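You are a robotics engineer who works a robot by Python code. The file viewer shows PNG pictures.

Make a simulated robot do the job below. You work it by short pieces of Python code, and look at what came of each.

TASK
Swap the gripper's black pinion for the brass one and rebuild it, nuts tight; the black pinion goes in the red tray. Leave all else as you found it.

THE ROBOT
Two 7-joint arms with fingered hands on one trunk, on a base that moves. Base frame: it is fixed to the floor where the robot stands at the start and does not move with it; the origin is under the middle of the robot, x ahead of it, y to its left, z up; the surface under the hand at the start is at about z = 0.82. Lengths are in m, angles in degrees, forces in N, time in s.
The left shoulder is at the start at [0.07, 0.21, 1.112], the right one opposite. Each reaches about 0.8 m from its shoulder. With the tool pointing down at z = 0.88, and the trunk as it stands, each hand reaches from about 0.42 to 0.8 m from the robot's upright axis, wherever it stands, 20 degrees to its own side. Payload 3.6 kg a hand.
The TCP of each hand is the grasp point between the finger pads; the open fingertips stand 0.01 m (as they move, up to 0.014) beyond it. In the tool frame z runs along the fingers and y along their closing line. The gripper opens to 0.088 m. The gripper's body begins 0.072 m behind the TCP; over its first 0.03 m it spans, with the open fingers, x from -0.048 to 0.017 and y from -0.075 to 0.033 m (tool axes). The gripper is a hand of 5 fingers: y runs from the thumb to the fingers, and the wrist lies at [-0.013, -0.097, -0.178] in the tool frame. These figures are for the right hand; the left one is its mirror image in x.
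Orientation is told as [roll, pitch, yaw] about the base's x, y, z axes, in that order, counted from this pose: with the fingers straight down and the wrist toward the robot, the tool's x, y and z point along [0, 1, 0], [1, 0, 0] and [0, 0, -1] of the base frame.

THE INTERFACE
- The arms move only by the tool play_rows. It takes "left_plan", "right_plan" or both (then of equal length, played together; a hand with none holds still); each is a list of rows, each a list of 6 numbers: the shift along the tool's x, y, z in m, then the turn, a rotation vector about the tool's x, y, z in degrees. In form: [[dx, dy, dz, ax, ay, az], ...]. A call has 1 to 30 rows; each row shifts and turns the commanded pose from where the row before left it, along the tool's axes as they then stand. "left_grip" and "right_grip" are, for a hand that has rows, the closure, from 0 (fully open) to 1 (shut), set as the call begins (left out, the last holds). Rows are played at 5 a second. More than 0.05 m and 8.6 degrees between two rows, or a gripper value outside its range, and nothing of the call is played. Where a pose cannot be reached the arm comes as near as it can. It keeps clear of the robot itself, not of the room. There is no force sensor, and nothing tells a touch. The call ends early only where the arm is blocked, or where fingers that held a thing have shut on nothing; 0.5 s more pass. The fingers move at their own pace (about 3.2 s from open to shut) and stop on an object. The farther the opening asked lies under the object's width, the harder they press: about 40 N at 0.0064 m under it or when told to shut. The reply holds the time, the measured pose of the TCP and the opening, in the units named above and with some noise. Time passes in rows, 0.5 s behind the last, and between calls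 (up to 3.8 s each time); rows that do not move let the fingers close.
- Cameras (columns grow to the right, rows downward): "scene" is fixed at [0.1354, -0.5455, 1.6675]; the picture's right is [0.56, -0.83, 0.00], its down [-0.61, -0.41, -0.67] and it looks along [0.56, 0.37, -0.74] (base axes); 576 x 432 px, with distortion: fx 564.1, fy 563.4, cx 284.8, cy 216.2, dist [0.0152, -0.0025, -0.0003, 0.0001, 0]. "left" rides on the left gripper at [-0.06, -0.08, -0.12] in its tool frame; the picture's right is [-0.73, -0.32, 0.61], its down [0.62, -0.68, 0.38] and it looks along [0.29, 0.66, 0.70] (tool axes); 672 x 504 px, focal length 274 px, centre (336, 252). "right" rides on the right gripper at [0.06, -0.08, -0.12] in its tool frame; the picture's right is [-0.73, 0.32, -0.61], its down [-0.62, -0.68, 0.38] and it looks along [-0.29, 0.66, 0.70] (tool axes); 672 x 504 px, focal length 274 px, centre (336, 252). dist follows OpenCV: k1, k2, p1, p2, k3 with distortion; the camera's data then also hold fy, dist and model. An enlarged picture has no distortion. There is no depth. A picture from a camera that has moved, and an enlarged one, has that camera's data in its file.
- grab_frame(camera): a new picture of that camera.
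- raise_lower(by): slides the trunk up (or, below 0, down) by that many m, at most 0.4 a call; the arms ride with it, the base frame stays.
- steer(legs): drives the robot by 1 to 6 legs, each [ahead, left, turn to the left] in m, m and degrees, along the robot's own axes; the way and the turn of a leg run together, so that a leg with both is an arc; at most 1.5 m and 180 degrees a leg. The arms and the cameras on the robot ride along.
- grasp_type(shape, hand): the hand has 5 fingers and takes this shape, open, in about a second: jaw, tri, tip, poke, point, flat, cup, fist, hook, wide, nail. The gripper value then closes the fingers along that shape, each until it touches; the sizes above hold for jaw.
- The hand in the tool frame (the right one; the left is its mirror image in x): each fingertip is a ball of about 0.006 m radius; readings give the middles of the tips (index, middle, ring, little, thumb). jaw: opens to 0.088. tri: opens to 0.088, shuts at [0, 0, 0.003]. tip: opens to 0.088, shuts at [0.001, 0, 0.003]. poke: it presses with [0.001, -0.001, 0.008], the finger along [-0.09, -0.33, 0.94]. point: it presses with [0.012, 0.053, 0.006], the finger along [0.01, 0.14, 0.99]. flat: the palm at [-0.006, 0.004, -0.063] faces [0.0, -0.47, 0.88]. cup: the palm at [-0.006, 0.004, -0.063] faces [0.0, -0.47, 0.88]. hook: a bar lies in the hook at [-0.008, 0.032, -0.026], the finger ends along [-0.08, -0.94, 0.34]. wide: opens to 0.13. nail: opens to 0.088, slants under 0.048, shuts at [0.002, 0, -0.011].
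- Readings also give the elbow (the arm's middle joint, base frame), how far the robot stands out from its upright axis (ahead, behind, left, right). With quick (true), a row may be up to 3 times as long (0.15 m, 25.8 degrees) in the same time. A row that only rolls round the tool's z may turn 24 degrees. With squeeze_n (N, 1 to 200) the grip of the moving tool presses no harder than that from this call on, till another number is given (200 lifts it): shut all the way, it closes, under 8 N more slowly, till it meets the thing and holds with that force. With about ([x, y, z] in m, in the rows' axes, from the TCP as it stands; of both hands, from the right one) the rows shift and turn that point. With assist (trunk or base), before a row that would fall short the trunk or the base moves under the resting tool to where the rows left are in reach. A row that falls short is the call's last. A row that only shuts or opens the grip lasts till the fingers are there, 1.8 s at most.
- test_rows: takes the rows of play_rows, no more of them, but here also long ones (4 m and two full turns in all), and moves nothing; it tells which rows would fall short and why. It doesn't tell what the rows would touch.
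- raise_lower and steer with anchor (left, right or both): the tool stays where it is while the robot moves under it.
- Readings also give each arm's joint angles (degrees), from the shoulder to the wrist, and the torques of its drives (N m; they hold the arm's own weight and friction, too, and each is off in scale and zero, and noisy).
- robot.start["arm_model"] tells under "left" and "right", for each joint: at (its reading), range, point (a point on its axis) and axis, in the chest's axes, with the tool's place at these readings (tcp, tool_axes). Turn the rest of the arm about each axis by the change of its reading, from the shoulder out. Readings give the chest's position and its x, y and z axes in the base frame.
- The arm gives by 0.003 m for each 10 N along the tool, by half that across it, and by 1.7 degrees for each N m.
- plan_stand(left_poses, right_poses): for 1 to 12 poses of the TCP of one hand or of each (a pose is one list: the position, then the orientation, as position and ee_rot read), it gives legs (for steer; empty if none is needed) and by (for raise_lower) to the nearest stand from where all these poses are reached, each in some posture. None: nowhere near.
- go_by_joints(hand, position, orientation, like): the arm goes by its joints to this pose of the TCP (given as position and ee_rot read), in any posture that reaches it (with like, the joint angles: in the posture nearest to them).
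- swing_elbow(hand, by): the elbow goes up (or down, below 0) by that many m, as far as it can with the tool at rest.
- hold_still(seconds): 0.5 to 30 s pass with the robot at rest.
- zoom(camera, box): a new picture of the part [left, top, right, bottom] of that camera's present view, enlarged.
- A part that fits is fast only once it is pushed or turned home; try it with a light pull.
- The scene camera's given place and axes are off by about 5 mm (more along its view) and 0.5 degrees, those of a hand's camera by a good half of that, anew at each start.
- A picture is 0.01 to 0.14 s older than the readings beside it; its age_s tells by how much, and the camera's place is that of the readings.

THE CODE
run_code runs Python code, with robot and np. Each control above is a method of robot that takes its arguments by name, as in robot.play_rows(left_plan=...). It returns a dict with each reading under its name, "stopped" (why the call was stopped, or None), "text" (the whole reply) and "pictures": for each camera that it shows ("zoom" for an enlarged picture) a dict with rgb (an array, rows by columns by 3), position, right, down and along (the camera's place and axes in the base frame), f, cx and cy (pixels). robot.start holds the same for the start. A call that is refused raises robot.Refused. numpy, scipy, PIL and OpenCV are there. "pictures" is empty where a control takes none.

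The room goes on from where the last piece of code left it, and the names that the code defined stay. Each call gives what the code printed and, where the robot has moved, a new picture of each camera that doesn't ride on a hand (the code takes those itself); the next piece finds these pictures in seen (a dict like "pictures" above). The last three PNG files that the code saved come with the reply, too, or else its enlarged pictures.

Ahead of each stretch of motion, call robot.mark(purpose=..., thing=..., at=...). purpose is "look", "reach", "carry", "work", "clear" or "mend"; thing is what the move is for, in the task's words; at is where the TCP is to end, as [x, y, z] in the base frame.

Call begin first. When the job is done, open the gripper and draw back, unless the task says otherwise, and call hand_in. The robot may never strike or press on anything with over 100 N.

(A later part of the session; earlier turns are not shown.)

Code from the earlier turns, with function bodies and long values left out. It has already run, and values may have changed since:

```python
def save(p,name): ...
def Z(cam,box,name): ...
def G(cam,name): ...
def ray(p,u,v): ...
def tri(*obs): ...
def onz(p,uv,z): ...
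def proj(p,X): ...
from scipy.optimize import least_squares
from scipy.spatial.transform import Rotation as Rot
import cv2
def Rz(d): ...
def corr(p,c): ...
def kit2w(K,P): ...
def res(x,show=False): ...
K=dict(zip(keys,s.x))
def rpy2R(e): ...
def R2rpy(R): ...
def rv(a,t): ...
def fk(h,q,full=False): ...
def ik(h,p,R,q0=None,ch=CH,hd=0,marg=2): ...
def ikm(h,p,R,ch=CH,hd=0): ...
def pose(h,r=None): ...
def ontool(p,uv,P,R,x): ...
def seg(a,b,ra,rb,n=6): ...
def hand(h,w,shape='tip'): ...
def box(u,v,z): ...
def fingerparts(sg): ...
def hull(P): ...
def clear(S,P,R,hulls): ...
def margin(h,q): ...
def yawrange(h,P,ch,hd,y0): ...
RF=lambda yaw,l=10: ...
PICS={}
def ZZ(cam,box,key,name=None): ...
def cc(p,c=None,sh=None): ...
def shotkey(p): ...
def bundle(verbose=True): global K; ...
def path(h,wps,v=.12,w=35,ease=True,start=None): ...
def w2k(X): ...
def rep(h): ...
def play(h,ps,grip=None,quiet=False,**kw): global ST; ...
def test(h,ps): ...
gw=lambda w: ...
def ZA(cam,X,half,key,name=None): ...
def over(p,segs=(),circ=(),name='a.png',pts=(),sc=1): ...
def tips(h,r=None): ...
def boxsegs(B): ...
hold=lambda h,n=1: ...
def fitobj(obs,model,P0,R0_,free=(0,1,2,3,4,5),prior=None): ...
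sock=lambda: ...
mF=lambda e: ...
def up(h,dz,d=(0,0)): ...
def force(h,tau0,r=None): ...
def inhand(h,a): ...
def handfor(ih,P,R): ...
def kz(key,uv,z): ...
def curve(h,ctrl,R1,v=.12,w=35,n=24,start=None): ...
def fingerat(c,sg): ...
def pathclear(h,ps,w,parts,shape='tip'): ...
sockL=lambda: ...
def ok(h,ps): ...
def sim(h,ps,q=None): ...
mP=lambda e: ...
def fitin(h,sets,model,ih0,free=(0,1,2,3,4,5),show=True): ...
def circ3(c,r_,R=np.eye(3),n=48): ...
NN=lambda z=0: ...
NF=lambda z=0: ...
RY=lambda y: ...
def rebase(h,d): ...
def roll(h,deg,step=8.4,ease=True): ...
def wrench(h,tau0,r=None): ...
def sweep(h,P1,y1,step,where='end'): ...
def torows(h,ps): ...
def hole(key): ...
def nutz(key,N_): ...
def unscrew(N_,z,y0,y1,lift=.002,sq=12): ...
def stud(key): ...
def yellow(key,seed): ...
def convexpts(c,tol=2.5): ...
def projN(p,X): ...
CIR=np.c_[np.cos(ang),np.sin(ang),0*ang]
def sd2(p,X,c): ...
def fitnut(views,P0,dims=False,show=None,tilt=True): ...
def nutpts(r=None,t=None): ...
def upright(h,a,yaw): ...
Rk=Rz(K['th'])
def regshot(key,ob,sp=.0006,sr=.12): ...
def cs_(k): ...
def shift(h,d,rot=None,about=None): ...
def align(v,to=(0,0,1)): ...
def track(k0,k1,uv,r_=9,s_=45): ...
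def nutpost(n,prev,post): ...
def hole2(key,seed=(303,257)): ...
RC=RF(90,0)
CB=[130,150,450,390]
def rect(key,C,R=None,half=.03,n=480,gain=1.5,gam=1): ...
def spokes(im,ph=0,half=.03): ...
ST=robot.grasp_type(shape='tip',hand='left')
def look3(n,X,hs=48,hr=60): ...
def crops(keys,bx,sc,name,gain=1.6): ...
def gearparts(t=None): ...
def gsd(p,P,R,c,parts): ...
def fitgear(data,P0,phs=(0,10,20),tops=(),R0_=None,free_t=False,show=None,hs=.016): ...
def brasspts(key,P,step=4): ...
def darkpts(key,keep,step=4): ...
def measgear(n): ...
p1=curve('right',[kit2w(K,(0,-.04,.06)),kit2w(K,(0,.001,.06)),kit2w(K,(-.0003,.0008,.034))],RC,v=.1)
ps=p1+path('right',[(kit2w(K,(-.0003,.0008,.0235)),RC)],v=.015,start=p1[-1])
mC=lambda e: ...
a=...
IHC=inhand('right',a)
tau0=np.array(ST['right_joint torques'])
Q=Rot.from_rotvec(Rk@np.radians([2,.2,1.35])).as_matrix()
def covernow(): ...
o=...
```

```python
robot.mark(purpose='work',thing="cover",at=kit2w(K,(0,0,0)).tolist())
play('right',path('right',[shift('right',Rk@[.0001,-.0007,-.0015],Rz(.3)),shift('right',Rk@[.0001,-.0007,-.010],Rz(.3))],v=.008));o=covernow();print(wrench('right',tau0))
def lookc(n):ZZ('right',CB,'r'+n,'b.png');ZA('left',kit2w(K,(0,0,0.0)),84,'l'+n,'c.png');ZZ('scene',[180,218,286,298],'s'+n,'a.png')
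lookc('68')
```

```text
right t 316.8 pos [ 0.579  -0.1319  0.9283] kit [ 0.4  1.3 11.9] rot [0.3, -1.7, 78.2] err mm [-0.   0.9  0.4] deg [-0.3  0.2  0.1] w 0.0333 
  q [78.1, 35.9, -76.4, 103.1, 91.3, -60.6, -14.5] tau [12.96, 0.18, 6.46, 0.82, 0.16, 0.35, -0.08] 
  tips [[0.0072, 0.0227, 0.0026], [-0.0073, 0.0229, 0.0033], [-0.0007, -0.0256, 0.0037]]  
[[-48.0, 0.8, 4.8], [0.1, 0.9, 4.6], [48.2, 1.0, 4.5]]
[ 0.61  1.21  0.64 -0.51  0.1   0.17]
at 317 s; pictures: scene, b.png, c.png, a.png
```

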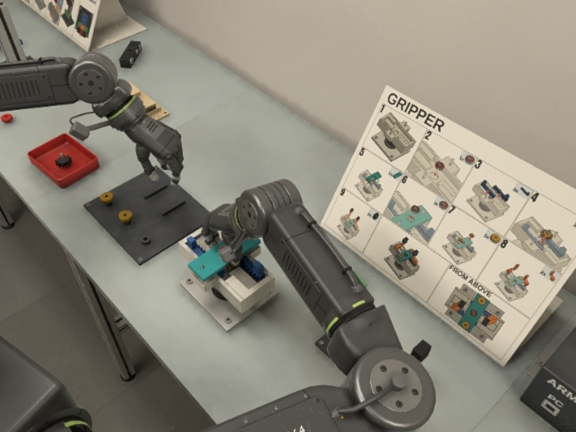

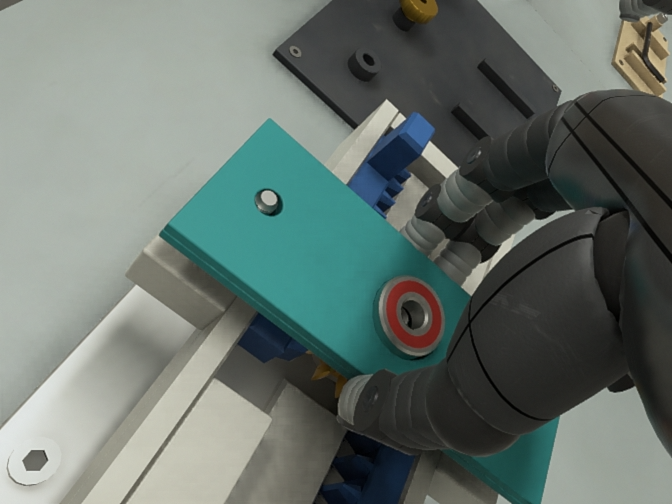

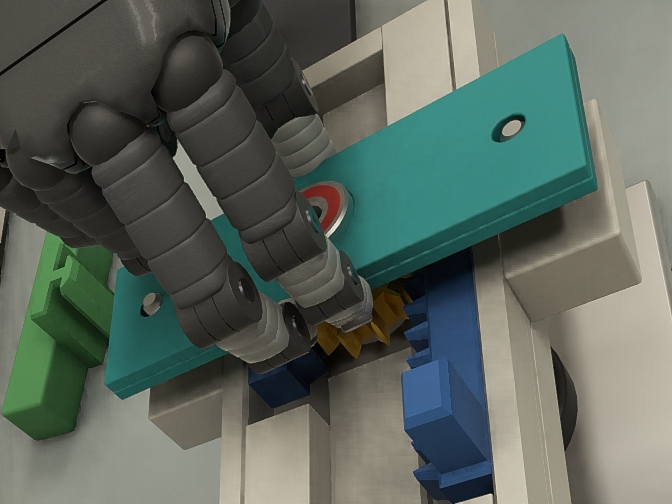

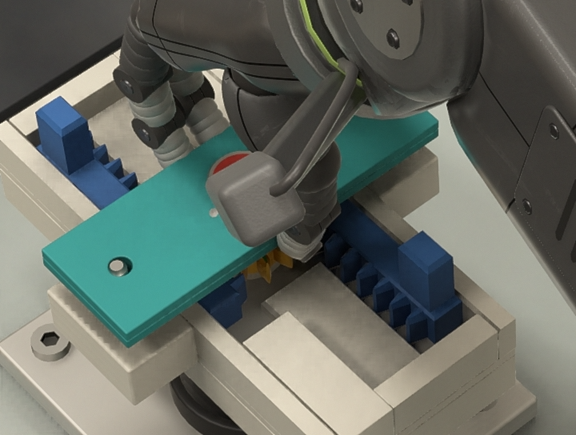

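```python
play('right',path('right',[up('right',-.001,(-.0005,-.0004)),up('right',-.007,(-.0005,-.0004))],v=.008));o=covernow();print(wrench('right',tau0))
lookc('69')
```

```text
right t 318.4 pos [ 0.5783 -0.1327  0.9209] kit [-0.1  0.4  4.5] rot [0.3, -1.7, 78.2] err mm [-0.1  0.4  0. ] deg [-0.3  0.2  0.1] w 0.0333 
  q [77.4, 35.9, -76.6, 103.0, 90.7, -60.1, -14.7] tau [12.01, -0.49, 6.55, 0.95, 0.1, 0.6, 0.01] 
  tips [[0.0072, 0.0227, 0.0026], [-0.0073, 0.0229, 0.0033], [0.0009, -0.0252, 0.003]]  
[[-48.5, -0.1, -2.6], [-0.4, -0.0, -2.8], [47.7, 0.0, -2.9]]
[-0.1   2.78 -0.53 -0.43 -0.08 -0.06]
at 318 s; pictures: scene, b.png, c.png, a.png
```

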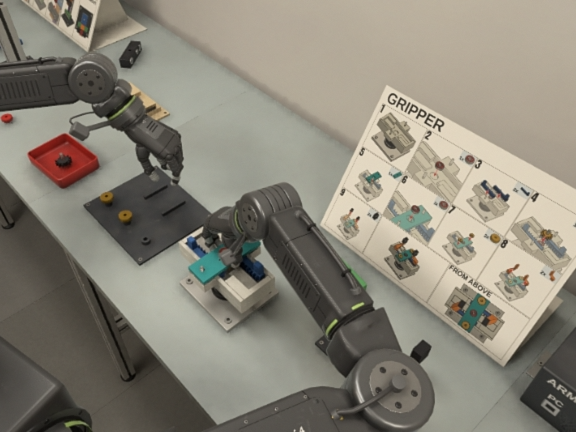

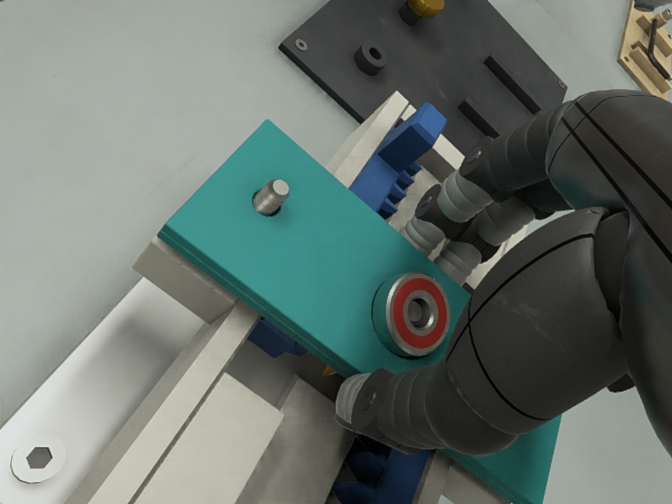

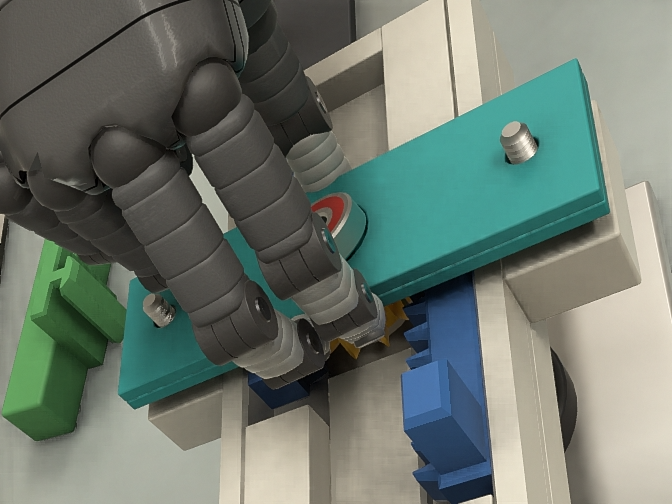

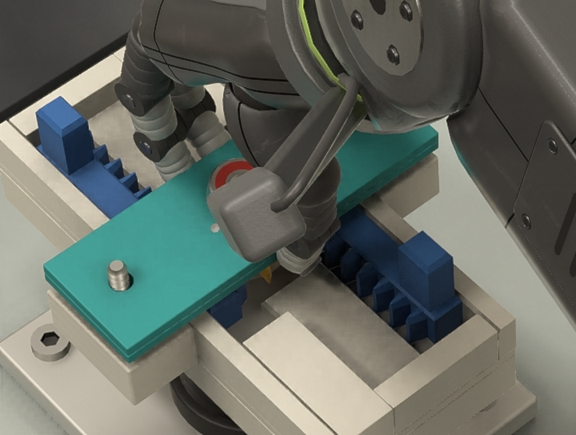

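```python
ZA('right',kit2w(K,(0,0,.01)),56,'r69b','a.png');ZA('left',kit2w(K,(0,0,.01)),56,'l69b','b.png')
crops(['r48','r68','r69'],(365,260,465,365),5,'c.png',1.5)
```

```text
at 318 s; pictures: a.png, b.png, c.png
```

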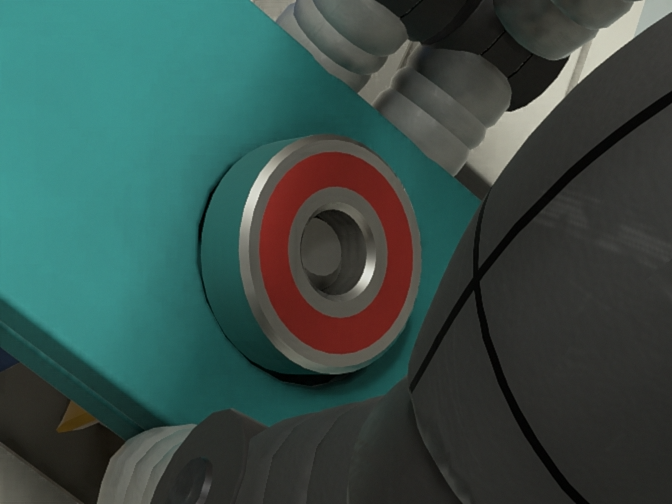

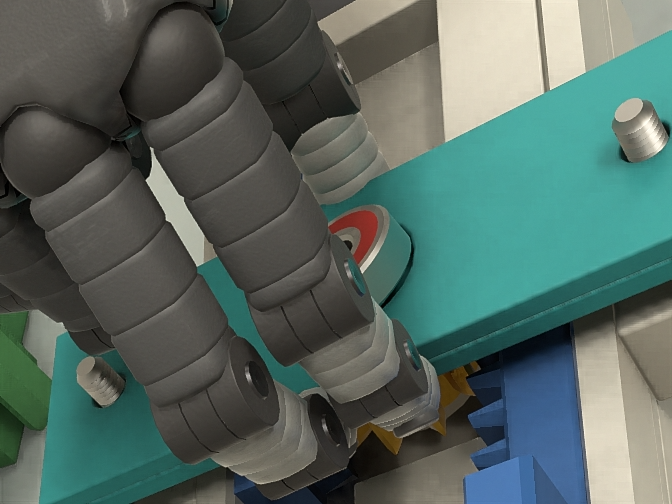

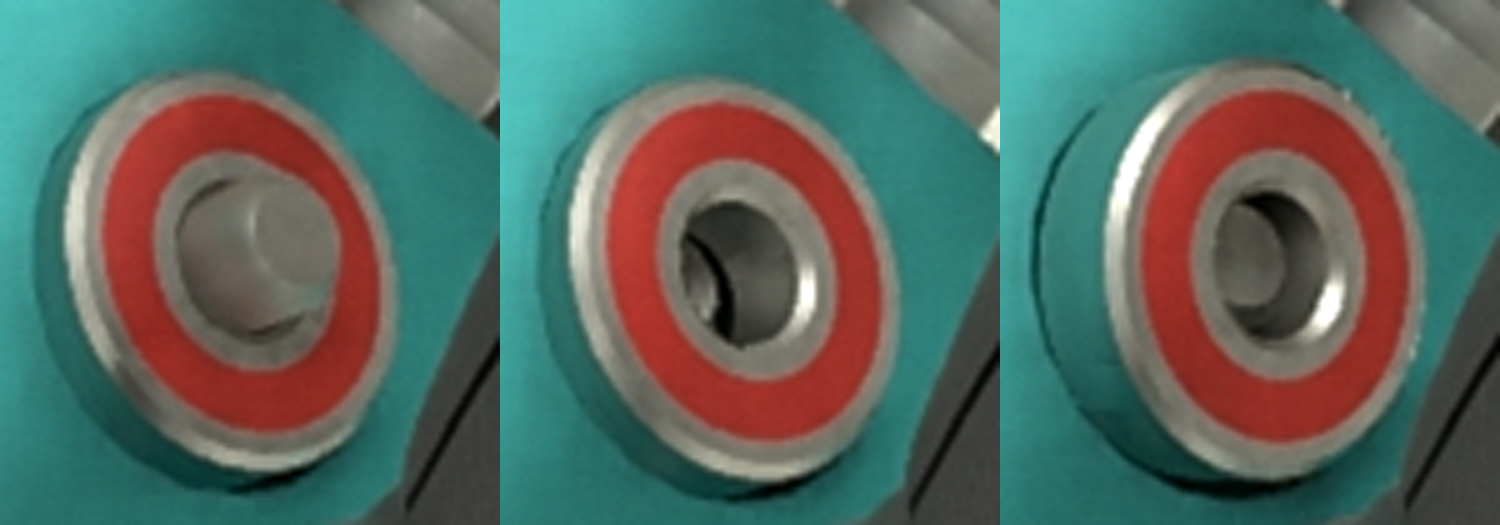

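```python
robot.mark(purpose='mend',thing="cover's bearing",at=up('right',0,(-.0008,.0003))[0].tolist())
play('right',path('right',[up('right',0,(-.0008,.0003))],v=.003));o=covernow()
lookc('70');crops(['r69','r70'],(365,260,465,365),5,'a.png',1.5)
```

```text
right t 318.9 pos [ 0.5781 -0.1317  0.9206] kit [-0.6  1.3  4.2] rot [0.2, -1.7, 78.2] err mm [ 0.4  0.9 -0.3] deg [-0.3  0.1  0.1] w 0.0333 
  q [77.3, 35.9, -76.7, 103.3, 90.5, -60.0, -14.6] tau [11.98, 0.39, 6.23, 1.18, 0.14, 0.57, 0.06] 
  tips [[0.0072, 0.0227, 0.0026], [-0.0073, 0.0229, 0.0033], [0.0009, -0.0252, 0.003]]  
[[-48.9, 0.8, -3.0], [-0.8, 0.9, -3.1], [47.3, 0.9, -3.1]]
at 319 s; pictures: scene, b.png, c.png, a.png
```

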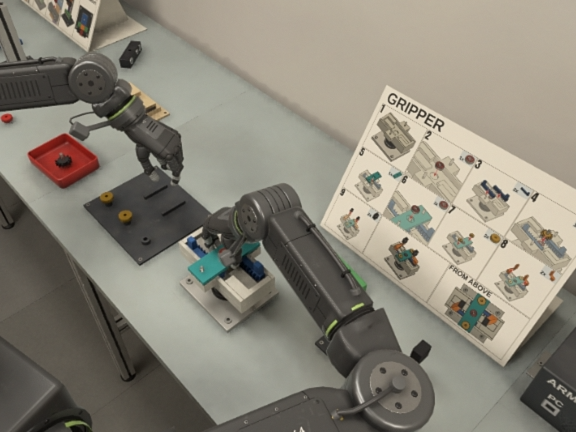

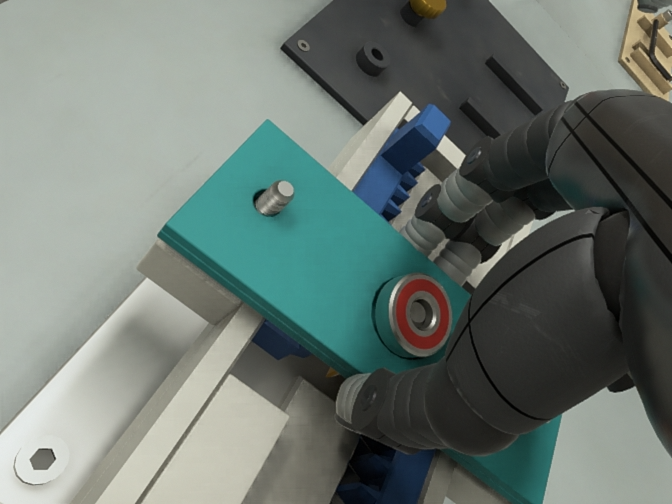

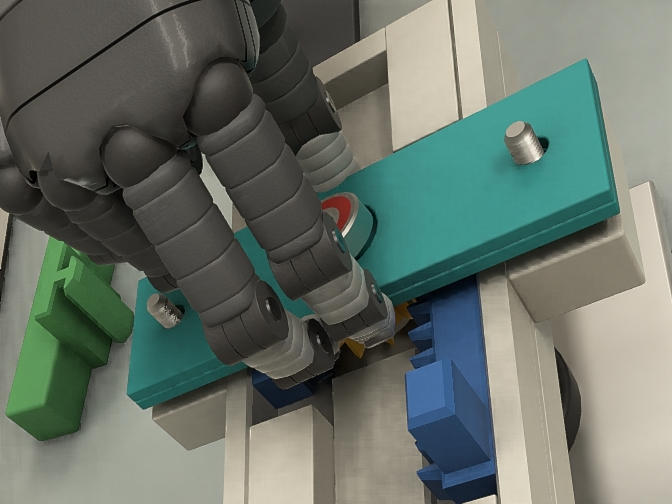

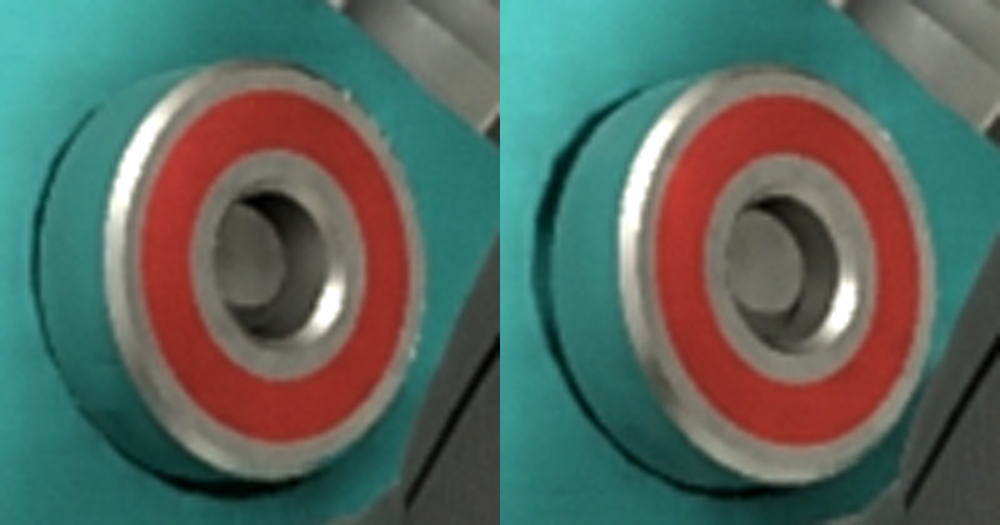

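```python
play('right',path('right',[up('right',.003,(.0002,0))],v=.006));o=covernow()
lookc('71');crops(['r68','r70','r71'],(365,260,465,365),5,'a.png',1.5)
```

```text
right t 319.9 pos [ 0.5778 -0.1325  0.922 ] kit [-0.7  0.4  5.6] rot [0.3, -1.9, 78.2] err mm [-0.1  0.2 -1.9] deg [-0.1  0.1  0.1] w 0.0326 
  q [77.5, 36.2, -76.5, 103.5, 90.7, -60.3, -14.4] tau [13.03, 1.06, 6.46, 1.48, 0.23, 0.18, 0.0] 
  tips [[0.0082, 0.0243, 0.0054], [-0.0073, 0.0229, 0.0033], [0.0009, -0.0252, 0.003]]  
[[-49.0, -0.0, -1.5], [-0.9, 0.1, -1.7], [47.1, 0.1, -1.8]]
at 320 s; pictures: scene, b.png, c.png, a.png
```

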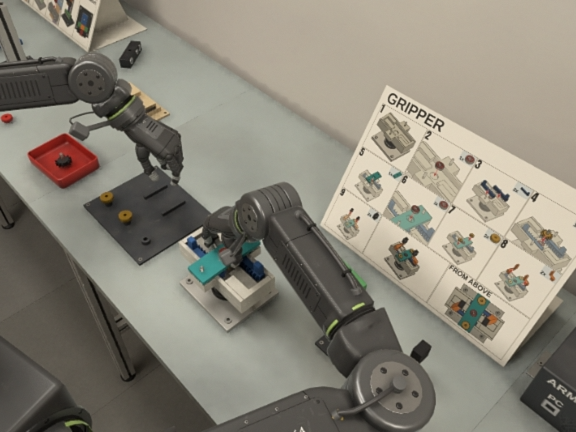

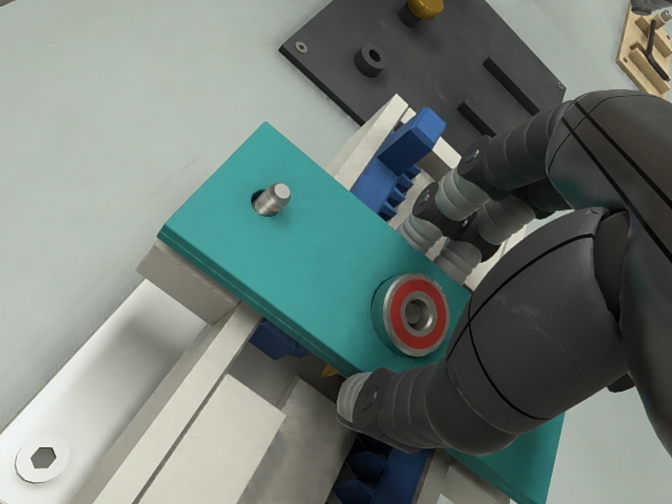

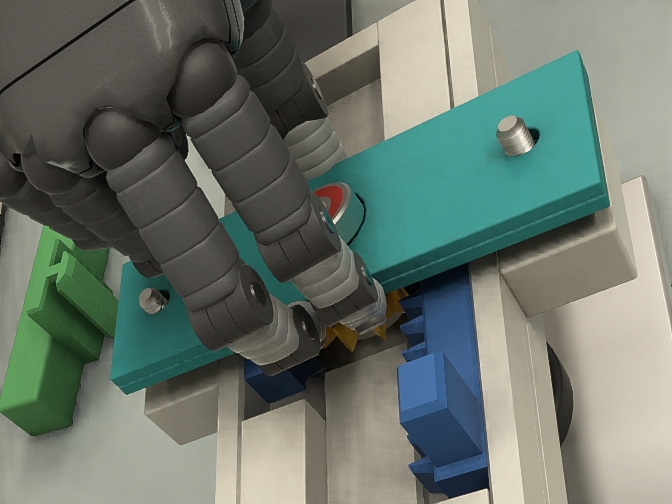

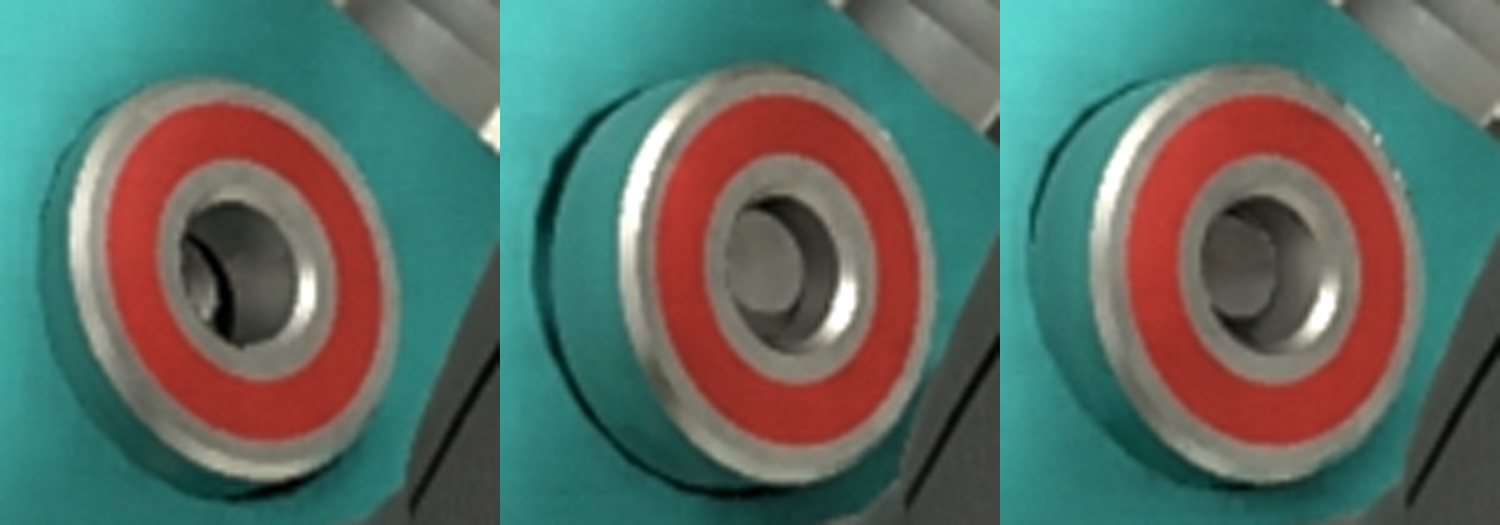

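```python
def redpts(key,seed):
    im=cv2.GaussianBlur(PICS[key]['rgb'].astype(float),(0,0),.6);m=((im[...,0]>1.75*im[...,1])&(im[...,0]>1.75*im[...,2])&(im[...,1]<1.5*im[...,2]+8)).astype(np.uint8)
    n,lab,st,ce=cv2.connectedComponentsWithStats(m);i=min([i for i in range(1,n) if st[i,4]>150],key=lambda i:np.linalg.norm(ce[i]-seed))
    c=max(cv2.findContours((lab==i).astype(np.uint8),cv2.RETR_EXTERNAL,cv2.CHAIN_APPROX_NONE)[0],key=len)[:,0]+.5;return convexpts(c,1.)
def fitbear(keys,P0,rr=None,tilt=True):
    D=[(cs_(k),redpts(k,proj(cs_(k),P0))) for k in keys]
    un=lambda x:(P0+x[:3],Rot.from_rotvec(Rk@[x[3],x[4],0]*tilt).as_matrix())
    def f(x):
        P,R=un(x);return np.r_[np.concatenate([sd2(p,P+(CIR*(rr or .0087+x[5]))@R.T,c)+.5 for p,c in D]),x[3:]*1e-2]
    s=least_squares(f,np.zeros(6),x_scale=[1e-3]*3+[.05,.05,1e-3],loss='soft_l1');s=least_squares(f,s.x,x_scale=[1e-3]*3+[.05,.05,1e-3],loss='cauchy');P,R=un(s.x)
    print(keys,'bearing top',(w2k(P)*1e3).round(1),'lean u,v',np.degrees((Rk.T@R[:,2])[:2]).round(1),'r',round((rr or .0087+s.x[5])*1e3,2));return P,R,rr or .0087+s.x[5]
_,_,RRED=fitbear(['l45','s21','r21'],kit2w(K,(0,0,.003)),tilt=False)
LMC=[('-bu,-bv,bz',42,461),('bnr',287,51),('bfl',551,76),('-hu,hv,hz',372,110),('gblk',258,427)]
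for n in('68','69','70','71'):
    regshot('r'+n,[(m,*track('r66','r'+n,(u,v),11,32)) for m,u,v in LMC]);fitbear(['r'+n],kit2w(K,(0,0,.01)),RRED)
for n,uv in(('69',(365+(243)/5,260+256/5)),('70',(365+(762-500)/5,260+260/5)),('71',(365+(1235-1000)/5,260+267/5))):print(n,kz('r'+n,uv,.0077))
ZA('right',kit2w(K,(0,0,.01)),56,'r71b','a.png');ZA('left',kit2w(K,(0,0,.0)),56,'l71b','b.png');ZA('scene',kit2w(K,(0,0,-.005)),48,'s71b','c.png')
```

```text
['l45', 's21', 'r21'] bearing top [-0.3  0.5  3.5] lean u,v [0. 0.] r 9.21
r68 shot [0.1 0.2 0. ] [-0.05 -0.   -0.03] res [ 0.7  0.1 -0.5  0.1  0.   1.  -0.2 -1.1 -0.2  0.4]
['r68'] bearing top [ 0.6 -0.6 14.8] lean u,v [ 1.7 -2.2] r 9.21
r69 shot [ 0.5  0.5 -0.6] [-0.08 -0.01 -0.04] res [-0.2  0.4 -0.3 -0.  -0.3  1.   0.3 -1.6  0.6  0.9]
['r69'] bearing top [ 0.9 -0.7 10.6] lean u,v [ 8.6 -9.9] r 9.21
r70 shot [0.7 0.  0. ] [-0.03  0.01 -0.05] res [ 0.3  0.2 -0.5  0.  -0.6  1.   0.2 -1.3  0.7  0.4]
['r70'] bearing top [ 0.4 -1.  10.5] lean u,v [ 7.8 -7.7] r 9.21
r71 shot [ 0.3  1.1 -0.2] [-0.19 -0.02 -0.06] res [ 0.5  0.2 -0.5  0.1 -0.4  1.4 -0.  -0.8  0.2  1.1]
['r71'] bearing top [-0.3 -1.8 12.2] lean u,v [  5.4 -10.7] r 9.21
69 [0.1 0.3 7.7]
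70 [-0.1  0.3  7.7]
71 [-0.2  0.1  7.7]
at 320 s; pictures: a.png, b.png, c.png
```

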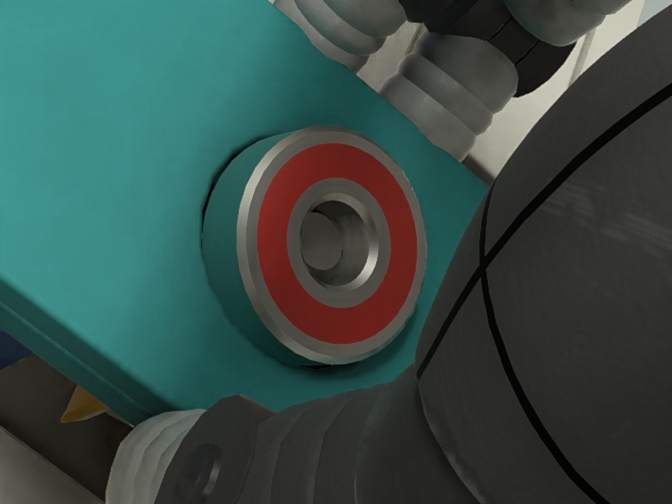

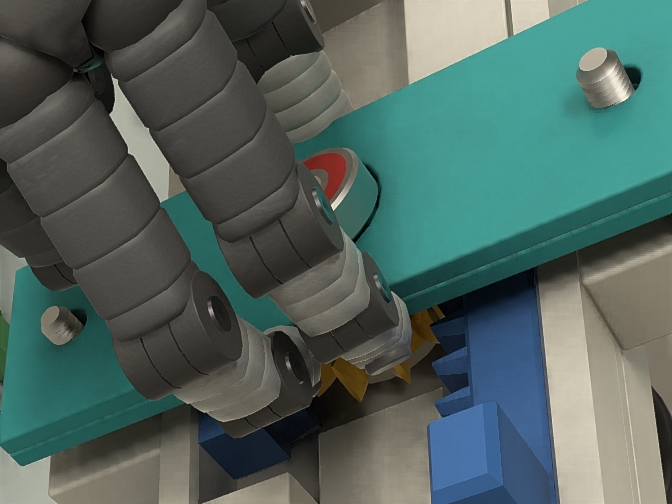

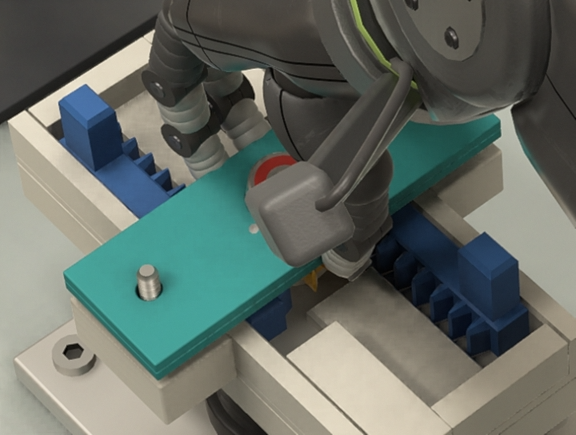

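```python
def bstate(n):
    lookc(n);regshot('r'+n,[(m,*track('r66','r'+n,(u,v),11,32)) for m,u,v in LMC]);return fitbear(['r'+n],kit2w(K,(0,0,.01)),RRED)
play('right',path('right',[up('right',.0005,(.0006,.0007)),up('right',.002,(.0006,.0007))],v=.004));o=covernow();print(wrench('right',tau0))
b=bstate('72');crops(['r68','r71','r72'],(365,260,465,365),5,'a.png',1.5)
```

```text
right t 321.1 pos [ 0.5786 -0.1332  0.9263] kit [ 0.3 -0.1  9.9] rot [0.2, -1.9, 78.2] err mm [-0.1 -1.1  0.4] deg [-0.1  0.   0.1] w 0.0325 
  q [77.7, 35.9, -76.3, 103.2, 91.0, -60.6, -14.6] tau [12.98, 0.66, 6.4, 1.32, 0.19, 0.35, 0.01] 
  tips [[0.008, 0.0227, 0.0037], [-0.0073, 0.0229, 0.0033], [0.0001, -0.0259, 0.0031]]  
[[-48.0, -0.5, 2.7], [0.0, -0.4, 2.6], [48.1, -0.4, 2.6]]
[-2.17 -1.19  0.58 -0.09 -0.34 -0.24]
r72 shot [ 0.9  0.3 -0.1] [-0.07  0.06 -0.04] res [ 0.3  0.4 -0.5 -0.1 -0.2  1.3  0.5 -1.3  0.5  0.4]
['r72'] bearing top [-0.4 -0.5 12.1] lean u,v [-2.4 -2.1] r 9.21
at 321 s; pictures: scene, b.png, c.png, a.png
```

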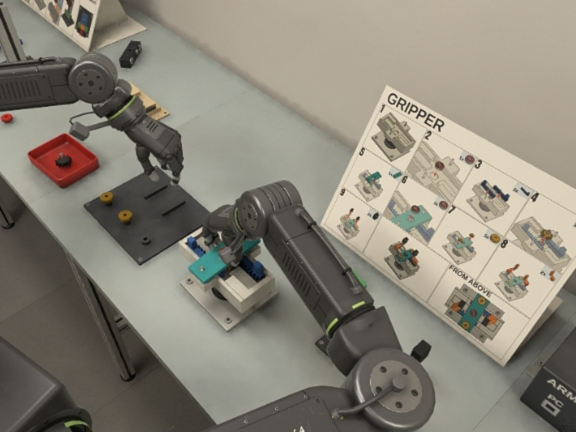

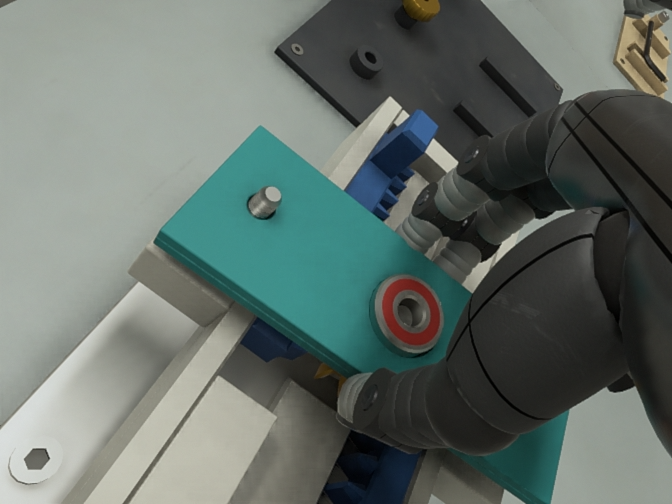

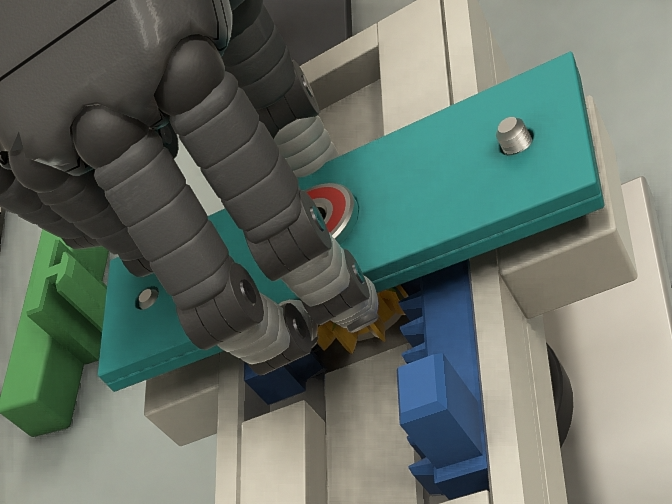

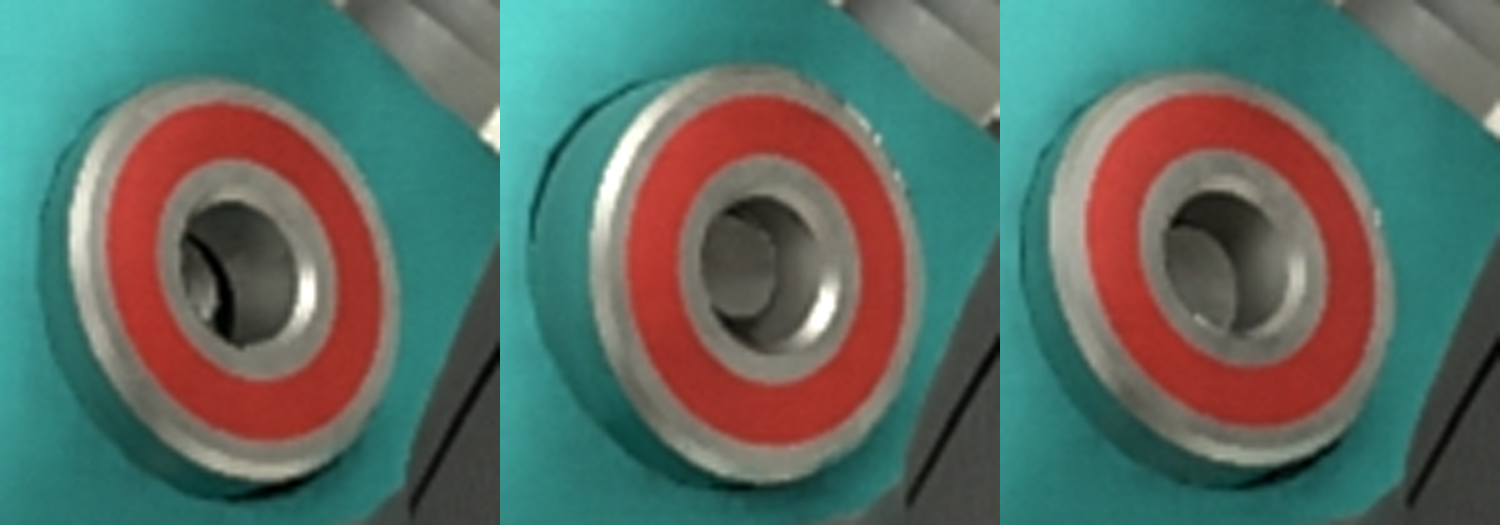

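```python
regshot('l72',[('tabNL',499,262),('-n,0,.012',507,126),('n,0,.012',145,295)])
a=fitobj({'s72':[(m,*track('s68','s72',uv,8,20)) for m,uv in(('-a,b,0',(43,253)),('a,-b,0',(438,123)))],'r72':[('-n,0,0',261,207),('-a,b,0',260,125),('a,-b,0',548,503)],'l72':[('-n,0,0',516,140),('n,0,0',147,298),('-a,-b,0',571,51),('-a,b,0',596,193),('a,b,0',99,374)]},mC,kit2w(K,(0,0,0)),Rk)
IHC=inhand('right',a);o=covernow();b=fitbear(['r72','l72'],kit2w(K,(0,0,.01)),RRED)
ZA('right',kit2w(K,(0,0,.01)),56,'r72b','a.png')
```

```text
l72 shot [ 0.4  1.1 -0.9] [-0.07  0.08  0.19] res [ 2.   8.6 -0.9 -5.5 -0.8 -2.2]
shift mm [0.1 0.1 7.6] rot [-0.3 -3.5 -0. ] sd [0.1 0.2 0.2] [0.6 0.2 0.2] rms 1.7
[[-47.5, 0.1, -2.7], [0.5, 0.1, 0.2], [48.5, 0.0, 3.1]]
['r72', 'l72'] bearing top [-0.1  0.1 11.2] lean u,v [-4.1 -2.1] r 9.21
at 321 s; pictures: a.png
```

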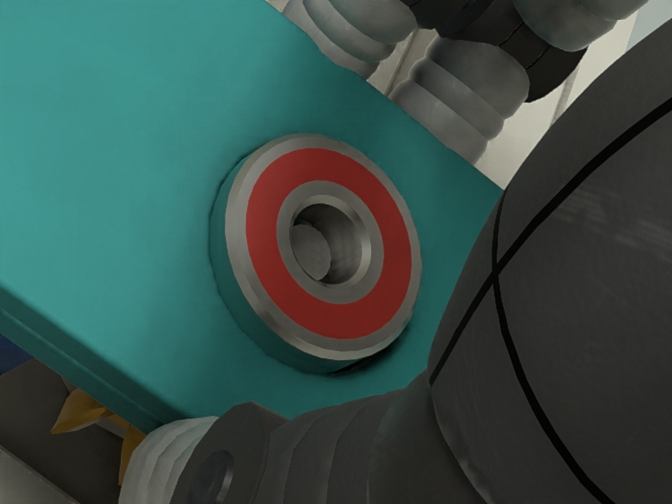

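```python
robot.mark(purpose='work',thing="cover",at=kit2w(K,(0,0,0.002)).tolist())
Q=Rot.from_rotvec(Rk@np.radians([0,2.8,0])).as_matrix()
play('right',path('right',[shift('right',Rk@[-.0002,-.0004,-.0035],Q,a[0])],v=.004,w=3));o=covernow();print(wrench('right',tau0))
b=bstate('73');crops(['r72','r73'],(365,260,465,365),5,'a.png',1.5)
```

```text
right t 322.6 pos [ 0.5784 -0.1325  0.9217] kit [-0.1  0.6  5.3] rot [2.9, -1.9, 77.8] err mm [-0.1 -0.  -0.7] deg [-0.2 -0.  -0.2] w 0.0328 
  q [77.0, 35.3, -75.9, 101.2, 93.2, -61.2, -15.5] tau [12.74, -0.61, 6.7, 1.36, 0.27, 0.71, 0.04] 
  tips [[0.008, 0.0227, 0.0037], [-0.0073, 0.0229, 0.0033], [0.0001, -0.0259, 0.0031]]  
[[-48.4, 1.0, -5.0], [-0.3, 0.7, -4.4], [47.7, 0.4, -3.8]]
[-1.28  2.4   0.52 -0.34 -0.17 -0.11]
r73 shot [0.7 0.5 0.2] [-0.06  0.05 -0.06] res [ 0.8  0.2 -0.2 -0.  -0.6  0.6  0.1 -0.6  0.1  0.6]
['r73'] bearing top [-0.2 -0.3  8.9] lean u,v [ 2.1 -2.1] r 9.21
at 323 s; pictures: scene, b.png, c.png, a.png
```

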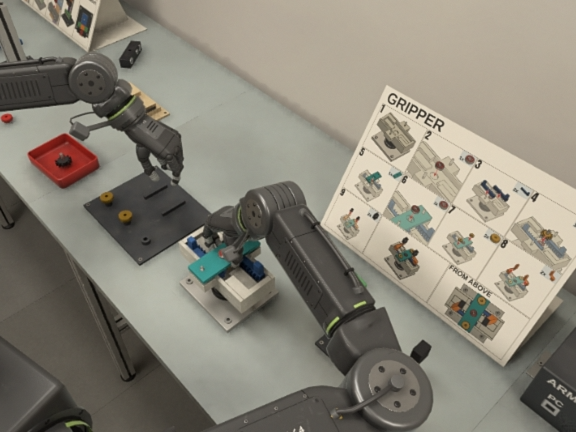

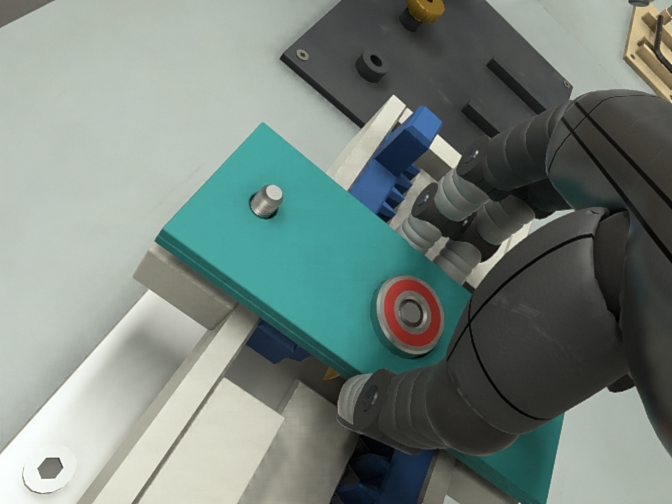

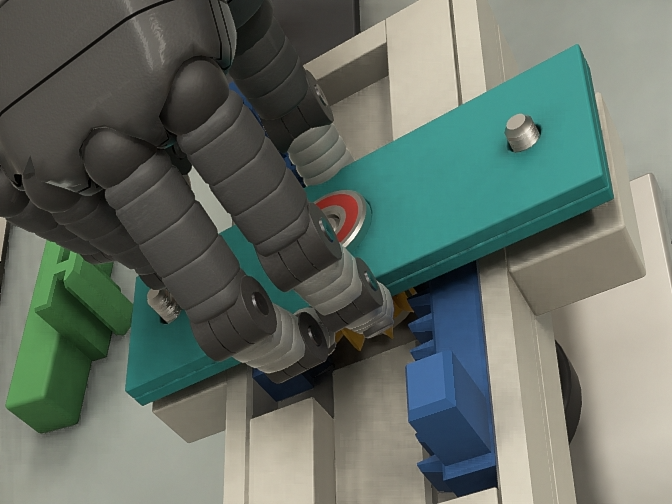

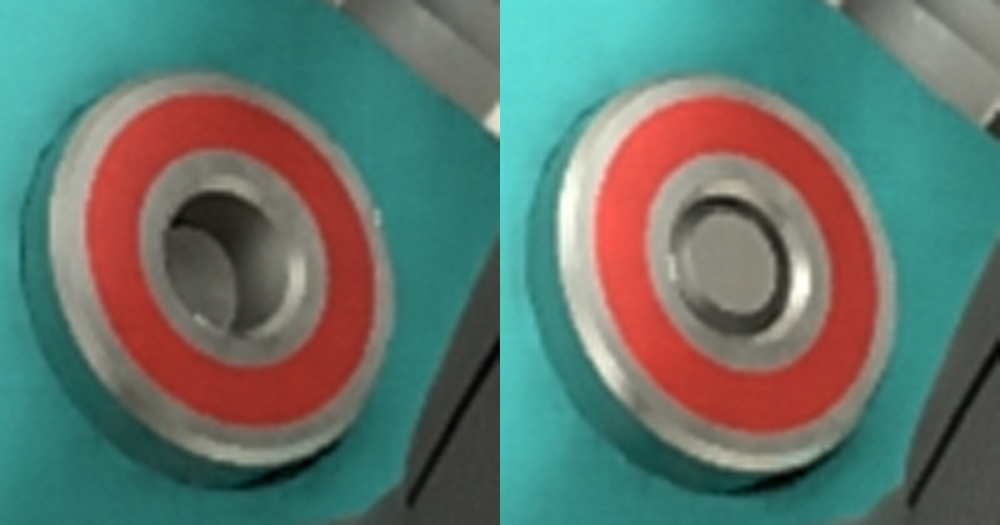

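```python
Q=Rot.from_rotvec(Rk@np.radians([0,-1,0])).as_matrix()
play('right',path('right',[shift('right',Rk@[.0001,0,-.0052],Q)],v=.005,w=3));print(wrench('right',tau0))
b=bstate('74');crops(['s47','s74'],(0,100,480,400),1.5,'a.png',1.1)
```

```text
right t 324.5 pos [ 0.5799 -0.1336  0.9176] kit [ 1.6 -0.1  1.2] rot [1.9, -2.2, 77.9] err mm [ 1.3 -1.1  0.4] deg [ 0.1 -0.1 -0.1] w 0.0339 
  q [76.4, 35.8, -76.0, 101.9, 92.1, -60.3, -15.7] tau [12.15, -0.04, 6.33, 1.39, 0.1, 0.64, 0.04] 
  tips [[0.0068, 0.0228, 0.0029], [-0.0073, 0.0229, 0.0033], [0.0012, -0.0266, 0.0021]]  
[-2.49  0.67 -0.85 -0.01 -0.48 -0.38]
r74 shot [ 0.3  0.5 -1. ] [-0.03 -0.05 -0.07] res [-0.3  1.  -0.4 -0.5 -0.1  0.4  0.4 -1.7  0.5  0.8]
['r74'] bearing top [ 0.4 -0.6  4.7] lean u,v [ 1.4 -2.1] r 9.21
at 325 s; pictures: scene, b.png, c.png, a.png
```

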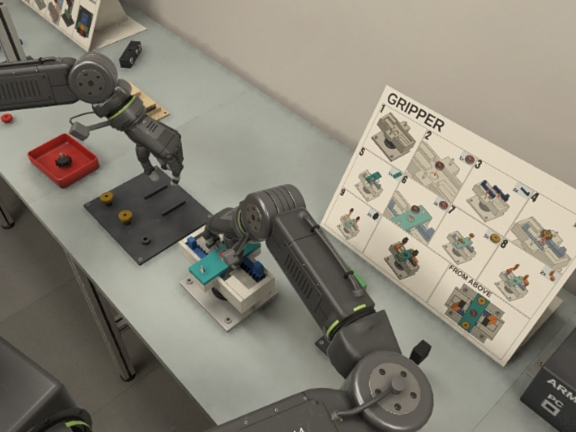

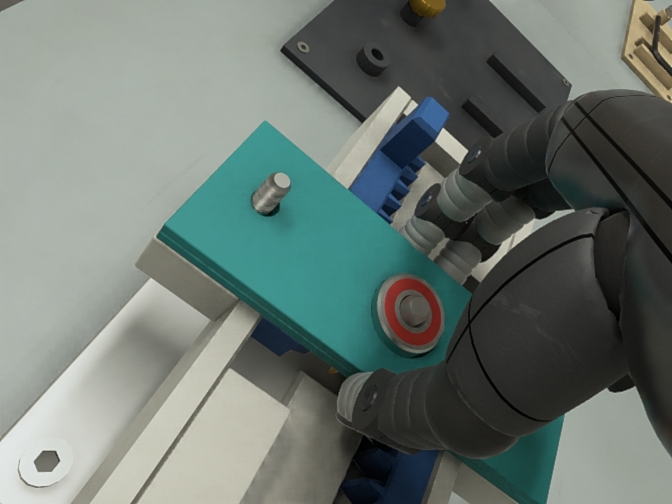

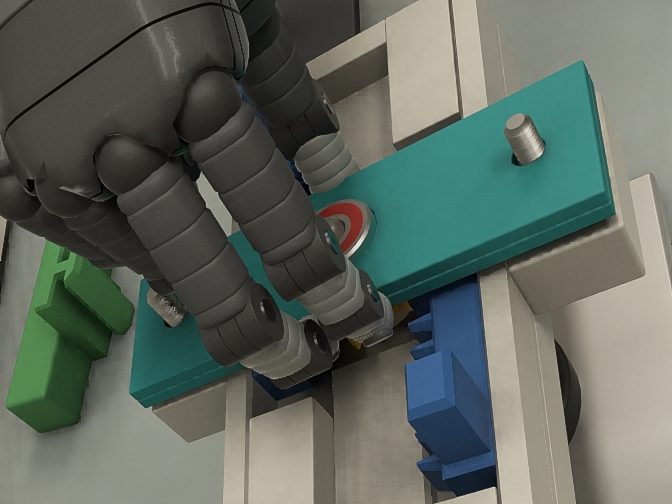

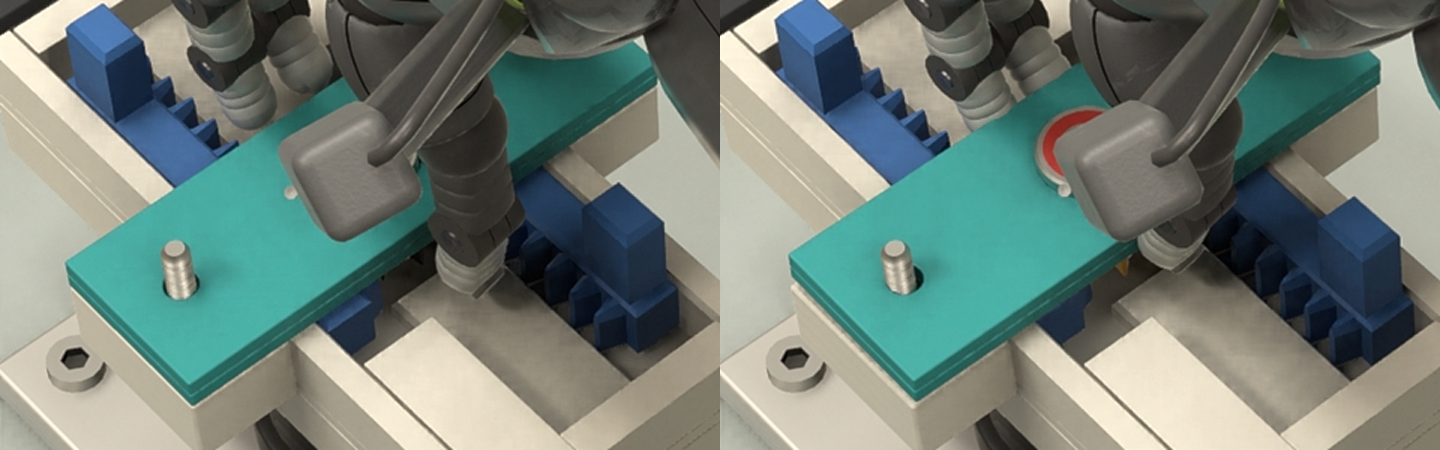

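```python
play('right',path('right',[up('right',-.0013,(-.0007,.0003))],v=.005))
SB=kit2w(K,(0.,-.20,.05))
robot.mark(purpose='clear',thing="cover",at=SB.tolist())
p1=path('right',[up('right',.024)],v=.04,ease=False)
p2=curve('right',[kit2w(K,(0,0,.06)),kit2w(K,(0,-.05,.055)),SB],RF(90,-5),v=.12,start=p1[-1])
play('right',hold('right')+p1+p2,grip=gw(.052))
ZZ('scene',[180,218,286,298],'s75');ZA('left',kit2w(K,(0,0,0)),100,'l75','c.png');ZA('right',kit2w(K,(0,0,0)),70,'r75','b.png')
crops(['s21','s75'],(0,60,576,435),1.25,'a.png',1.05)
regshot('l75',[(m,*track('l45','l75',(u,v),9,25)) for m,u,v in[('-n,0,.012',490,149),('n,0,.012',186,289),('-hu,-hv,hz',452,20),('gblk',386,166)]])
b=fitbear(['l75','s75'],kit2w(K,(0,0,.003)),RRED)
```

```text
right t 325.2 pos [ 0.5786 -0.1334  0.9186] kit [ 0.3 -0.3  2.2] rot [1.9, -2.2, 77.9] err mm [ 0.6 -1.4  2.7] deg [ 0.1 -0.1 -0.1] w 0.0339 
  q [76.3, 35.8, -76.1, 102.1, 91.9, -60.2, -15.5] tau [12.49, 0.9, 6.04, 1.43, 0.18, 0.44, 0.04] 
  tips [[0.0068, 0.0228, 0.0029], [-0.0073, 0.0229, 0.0033], [0.0012, -0.0266, 0.0021]]  
right t 329.5 pos [ 0.5313 -0.3314  0.9662] kit [   0.9 -203.8   49.8] rot [-4.9, 0.0, 76.5] err mm [-0.1 -3.9 -0.2] deg [0.  0.1 0.1] w 0.0516 
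  q [77.2, 71.2, -68.7, 118.3, 106.0, -65.9, -33.8] tau [8.52, 1.99, 6.04, 0.24, 0.23, 0.4, 0.05] 
  tips [[0.0076, 0.0319, 0.0038], [-0.0066, 0.0316, 0.0032], [-0.0005, -0.0333, 0.0029]]  
l75 shot [-0.   0.1 -0.1] [ 0.02  0.02 -0.03] res [-0.4  0.5 -0.4  0.9 -0.5 -0.4  1.4 -1.1]
['l75', 's75'] bearing top [-0.1  0.   3.6] lean u,v [0.2 0.2] r 9.21
at 330 s; pictures: scene, c.png, b.png, a.png
```

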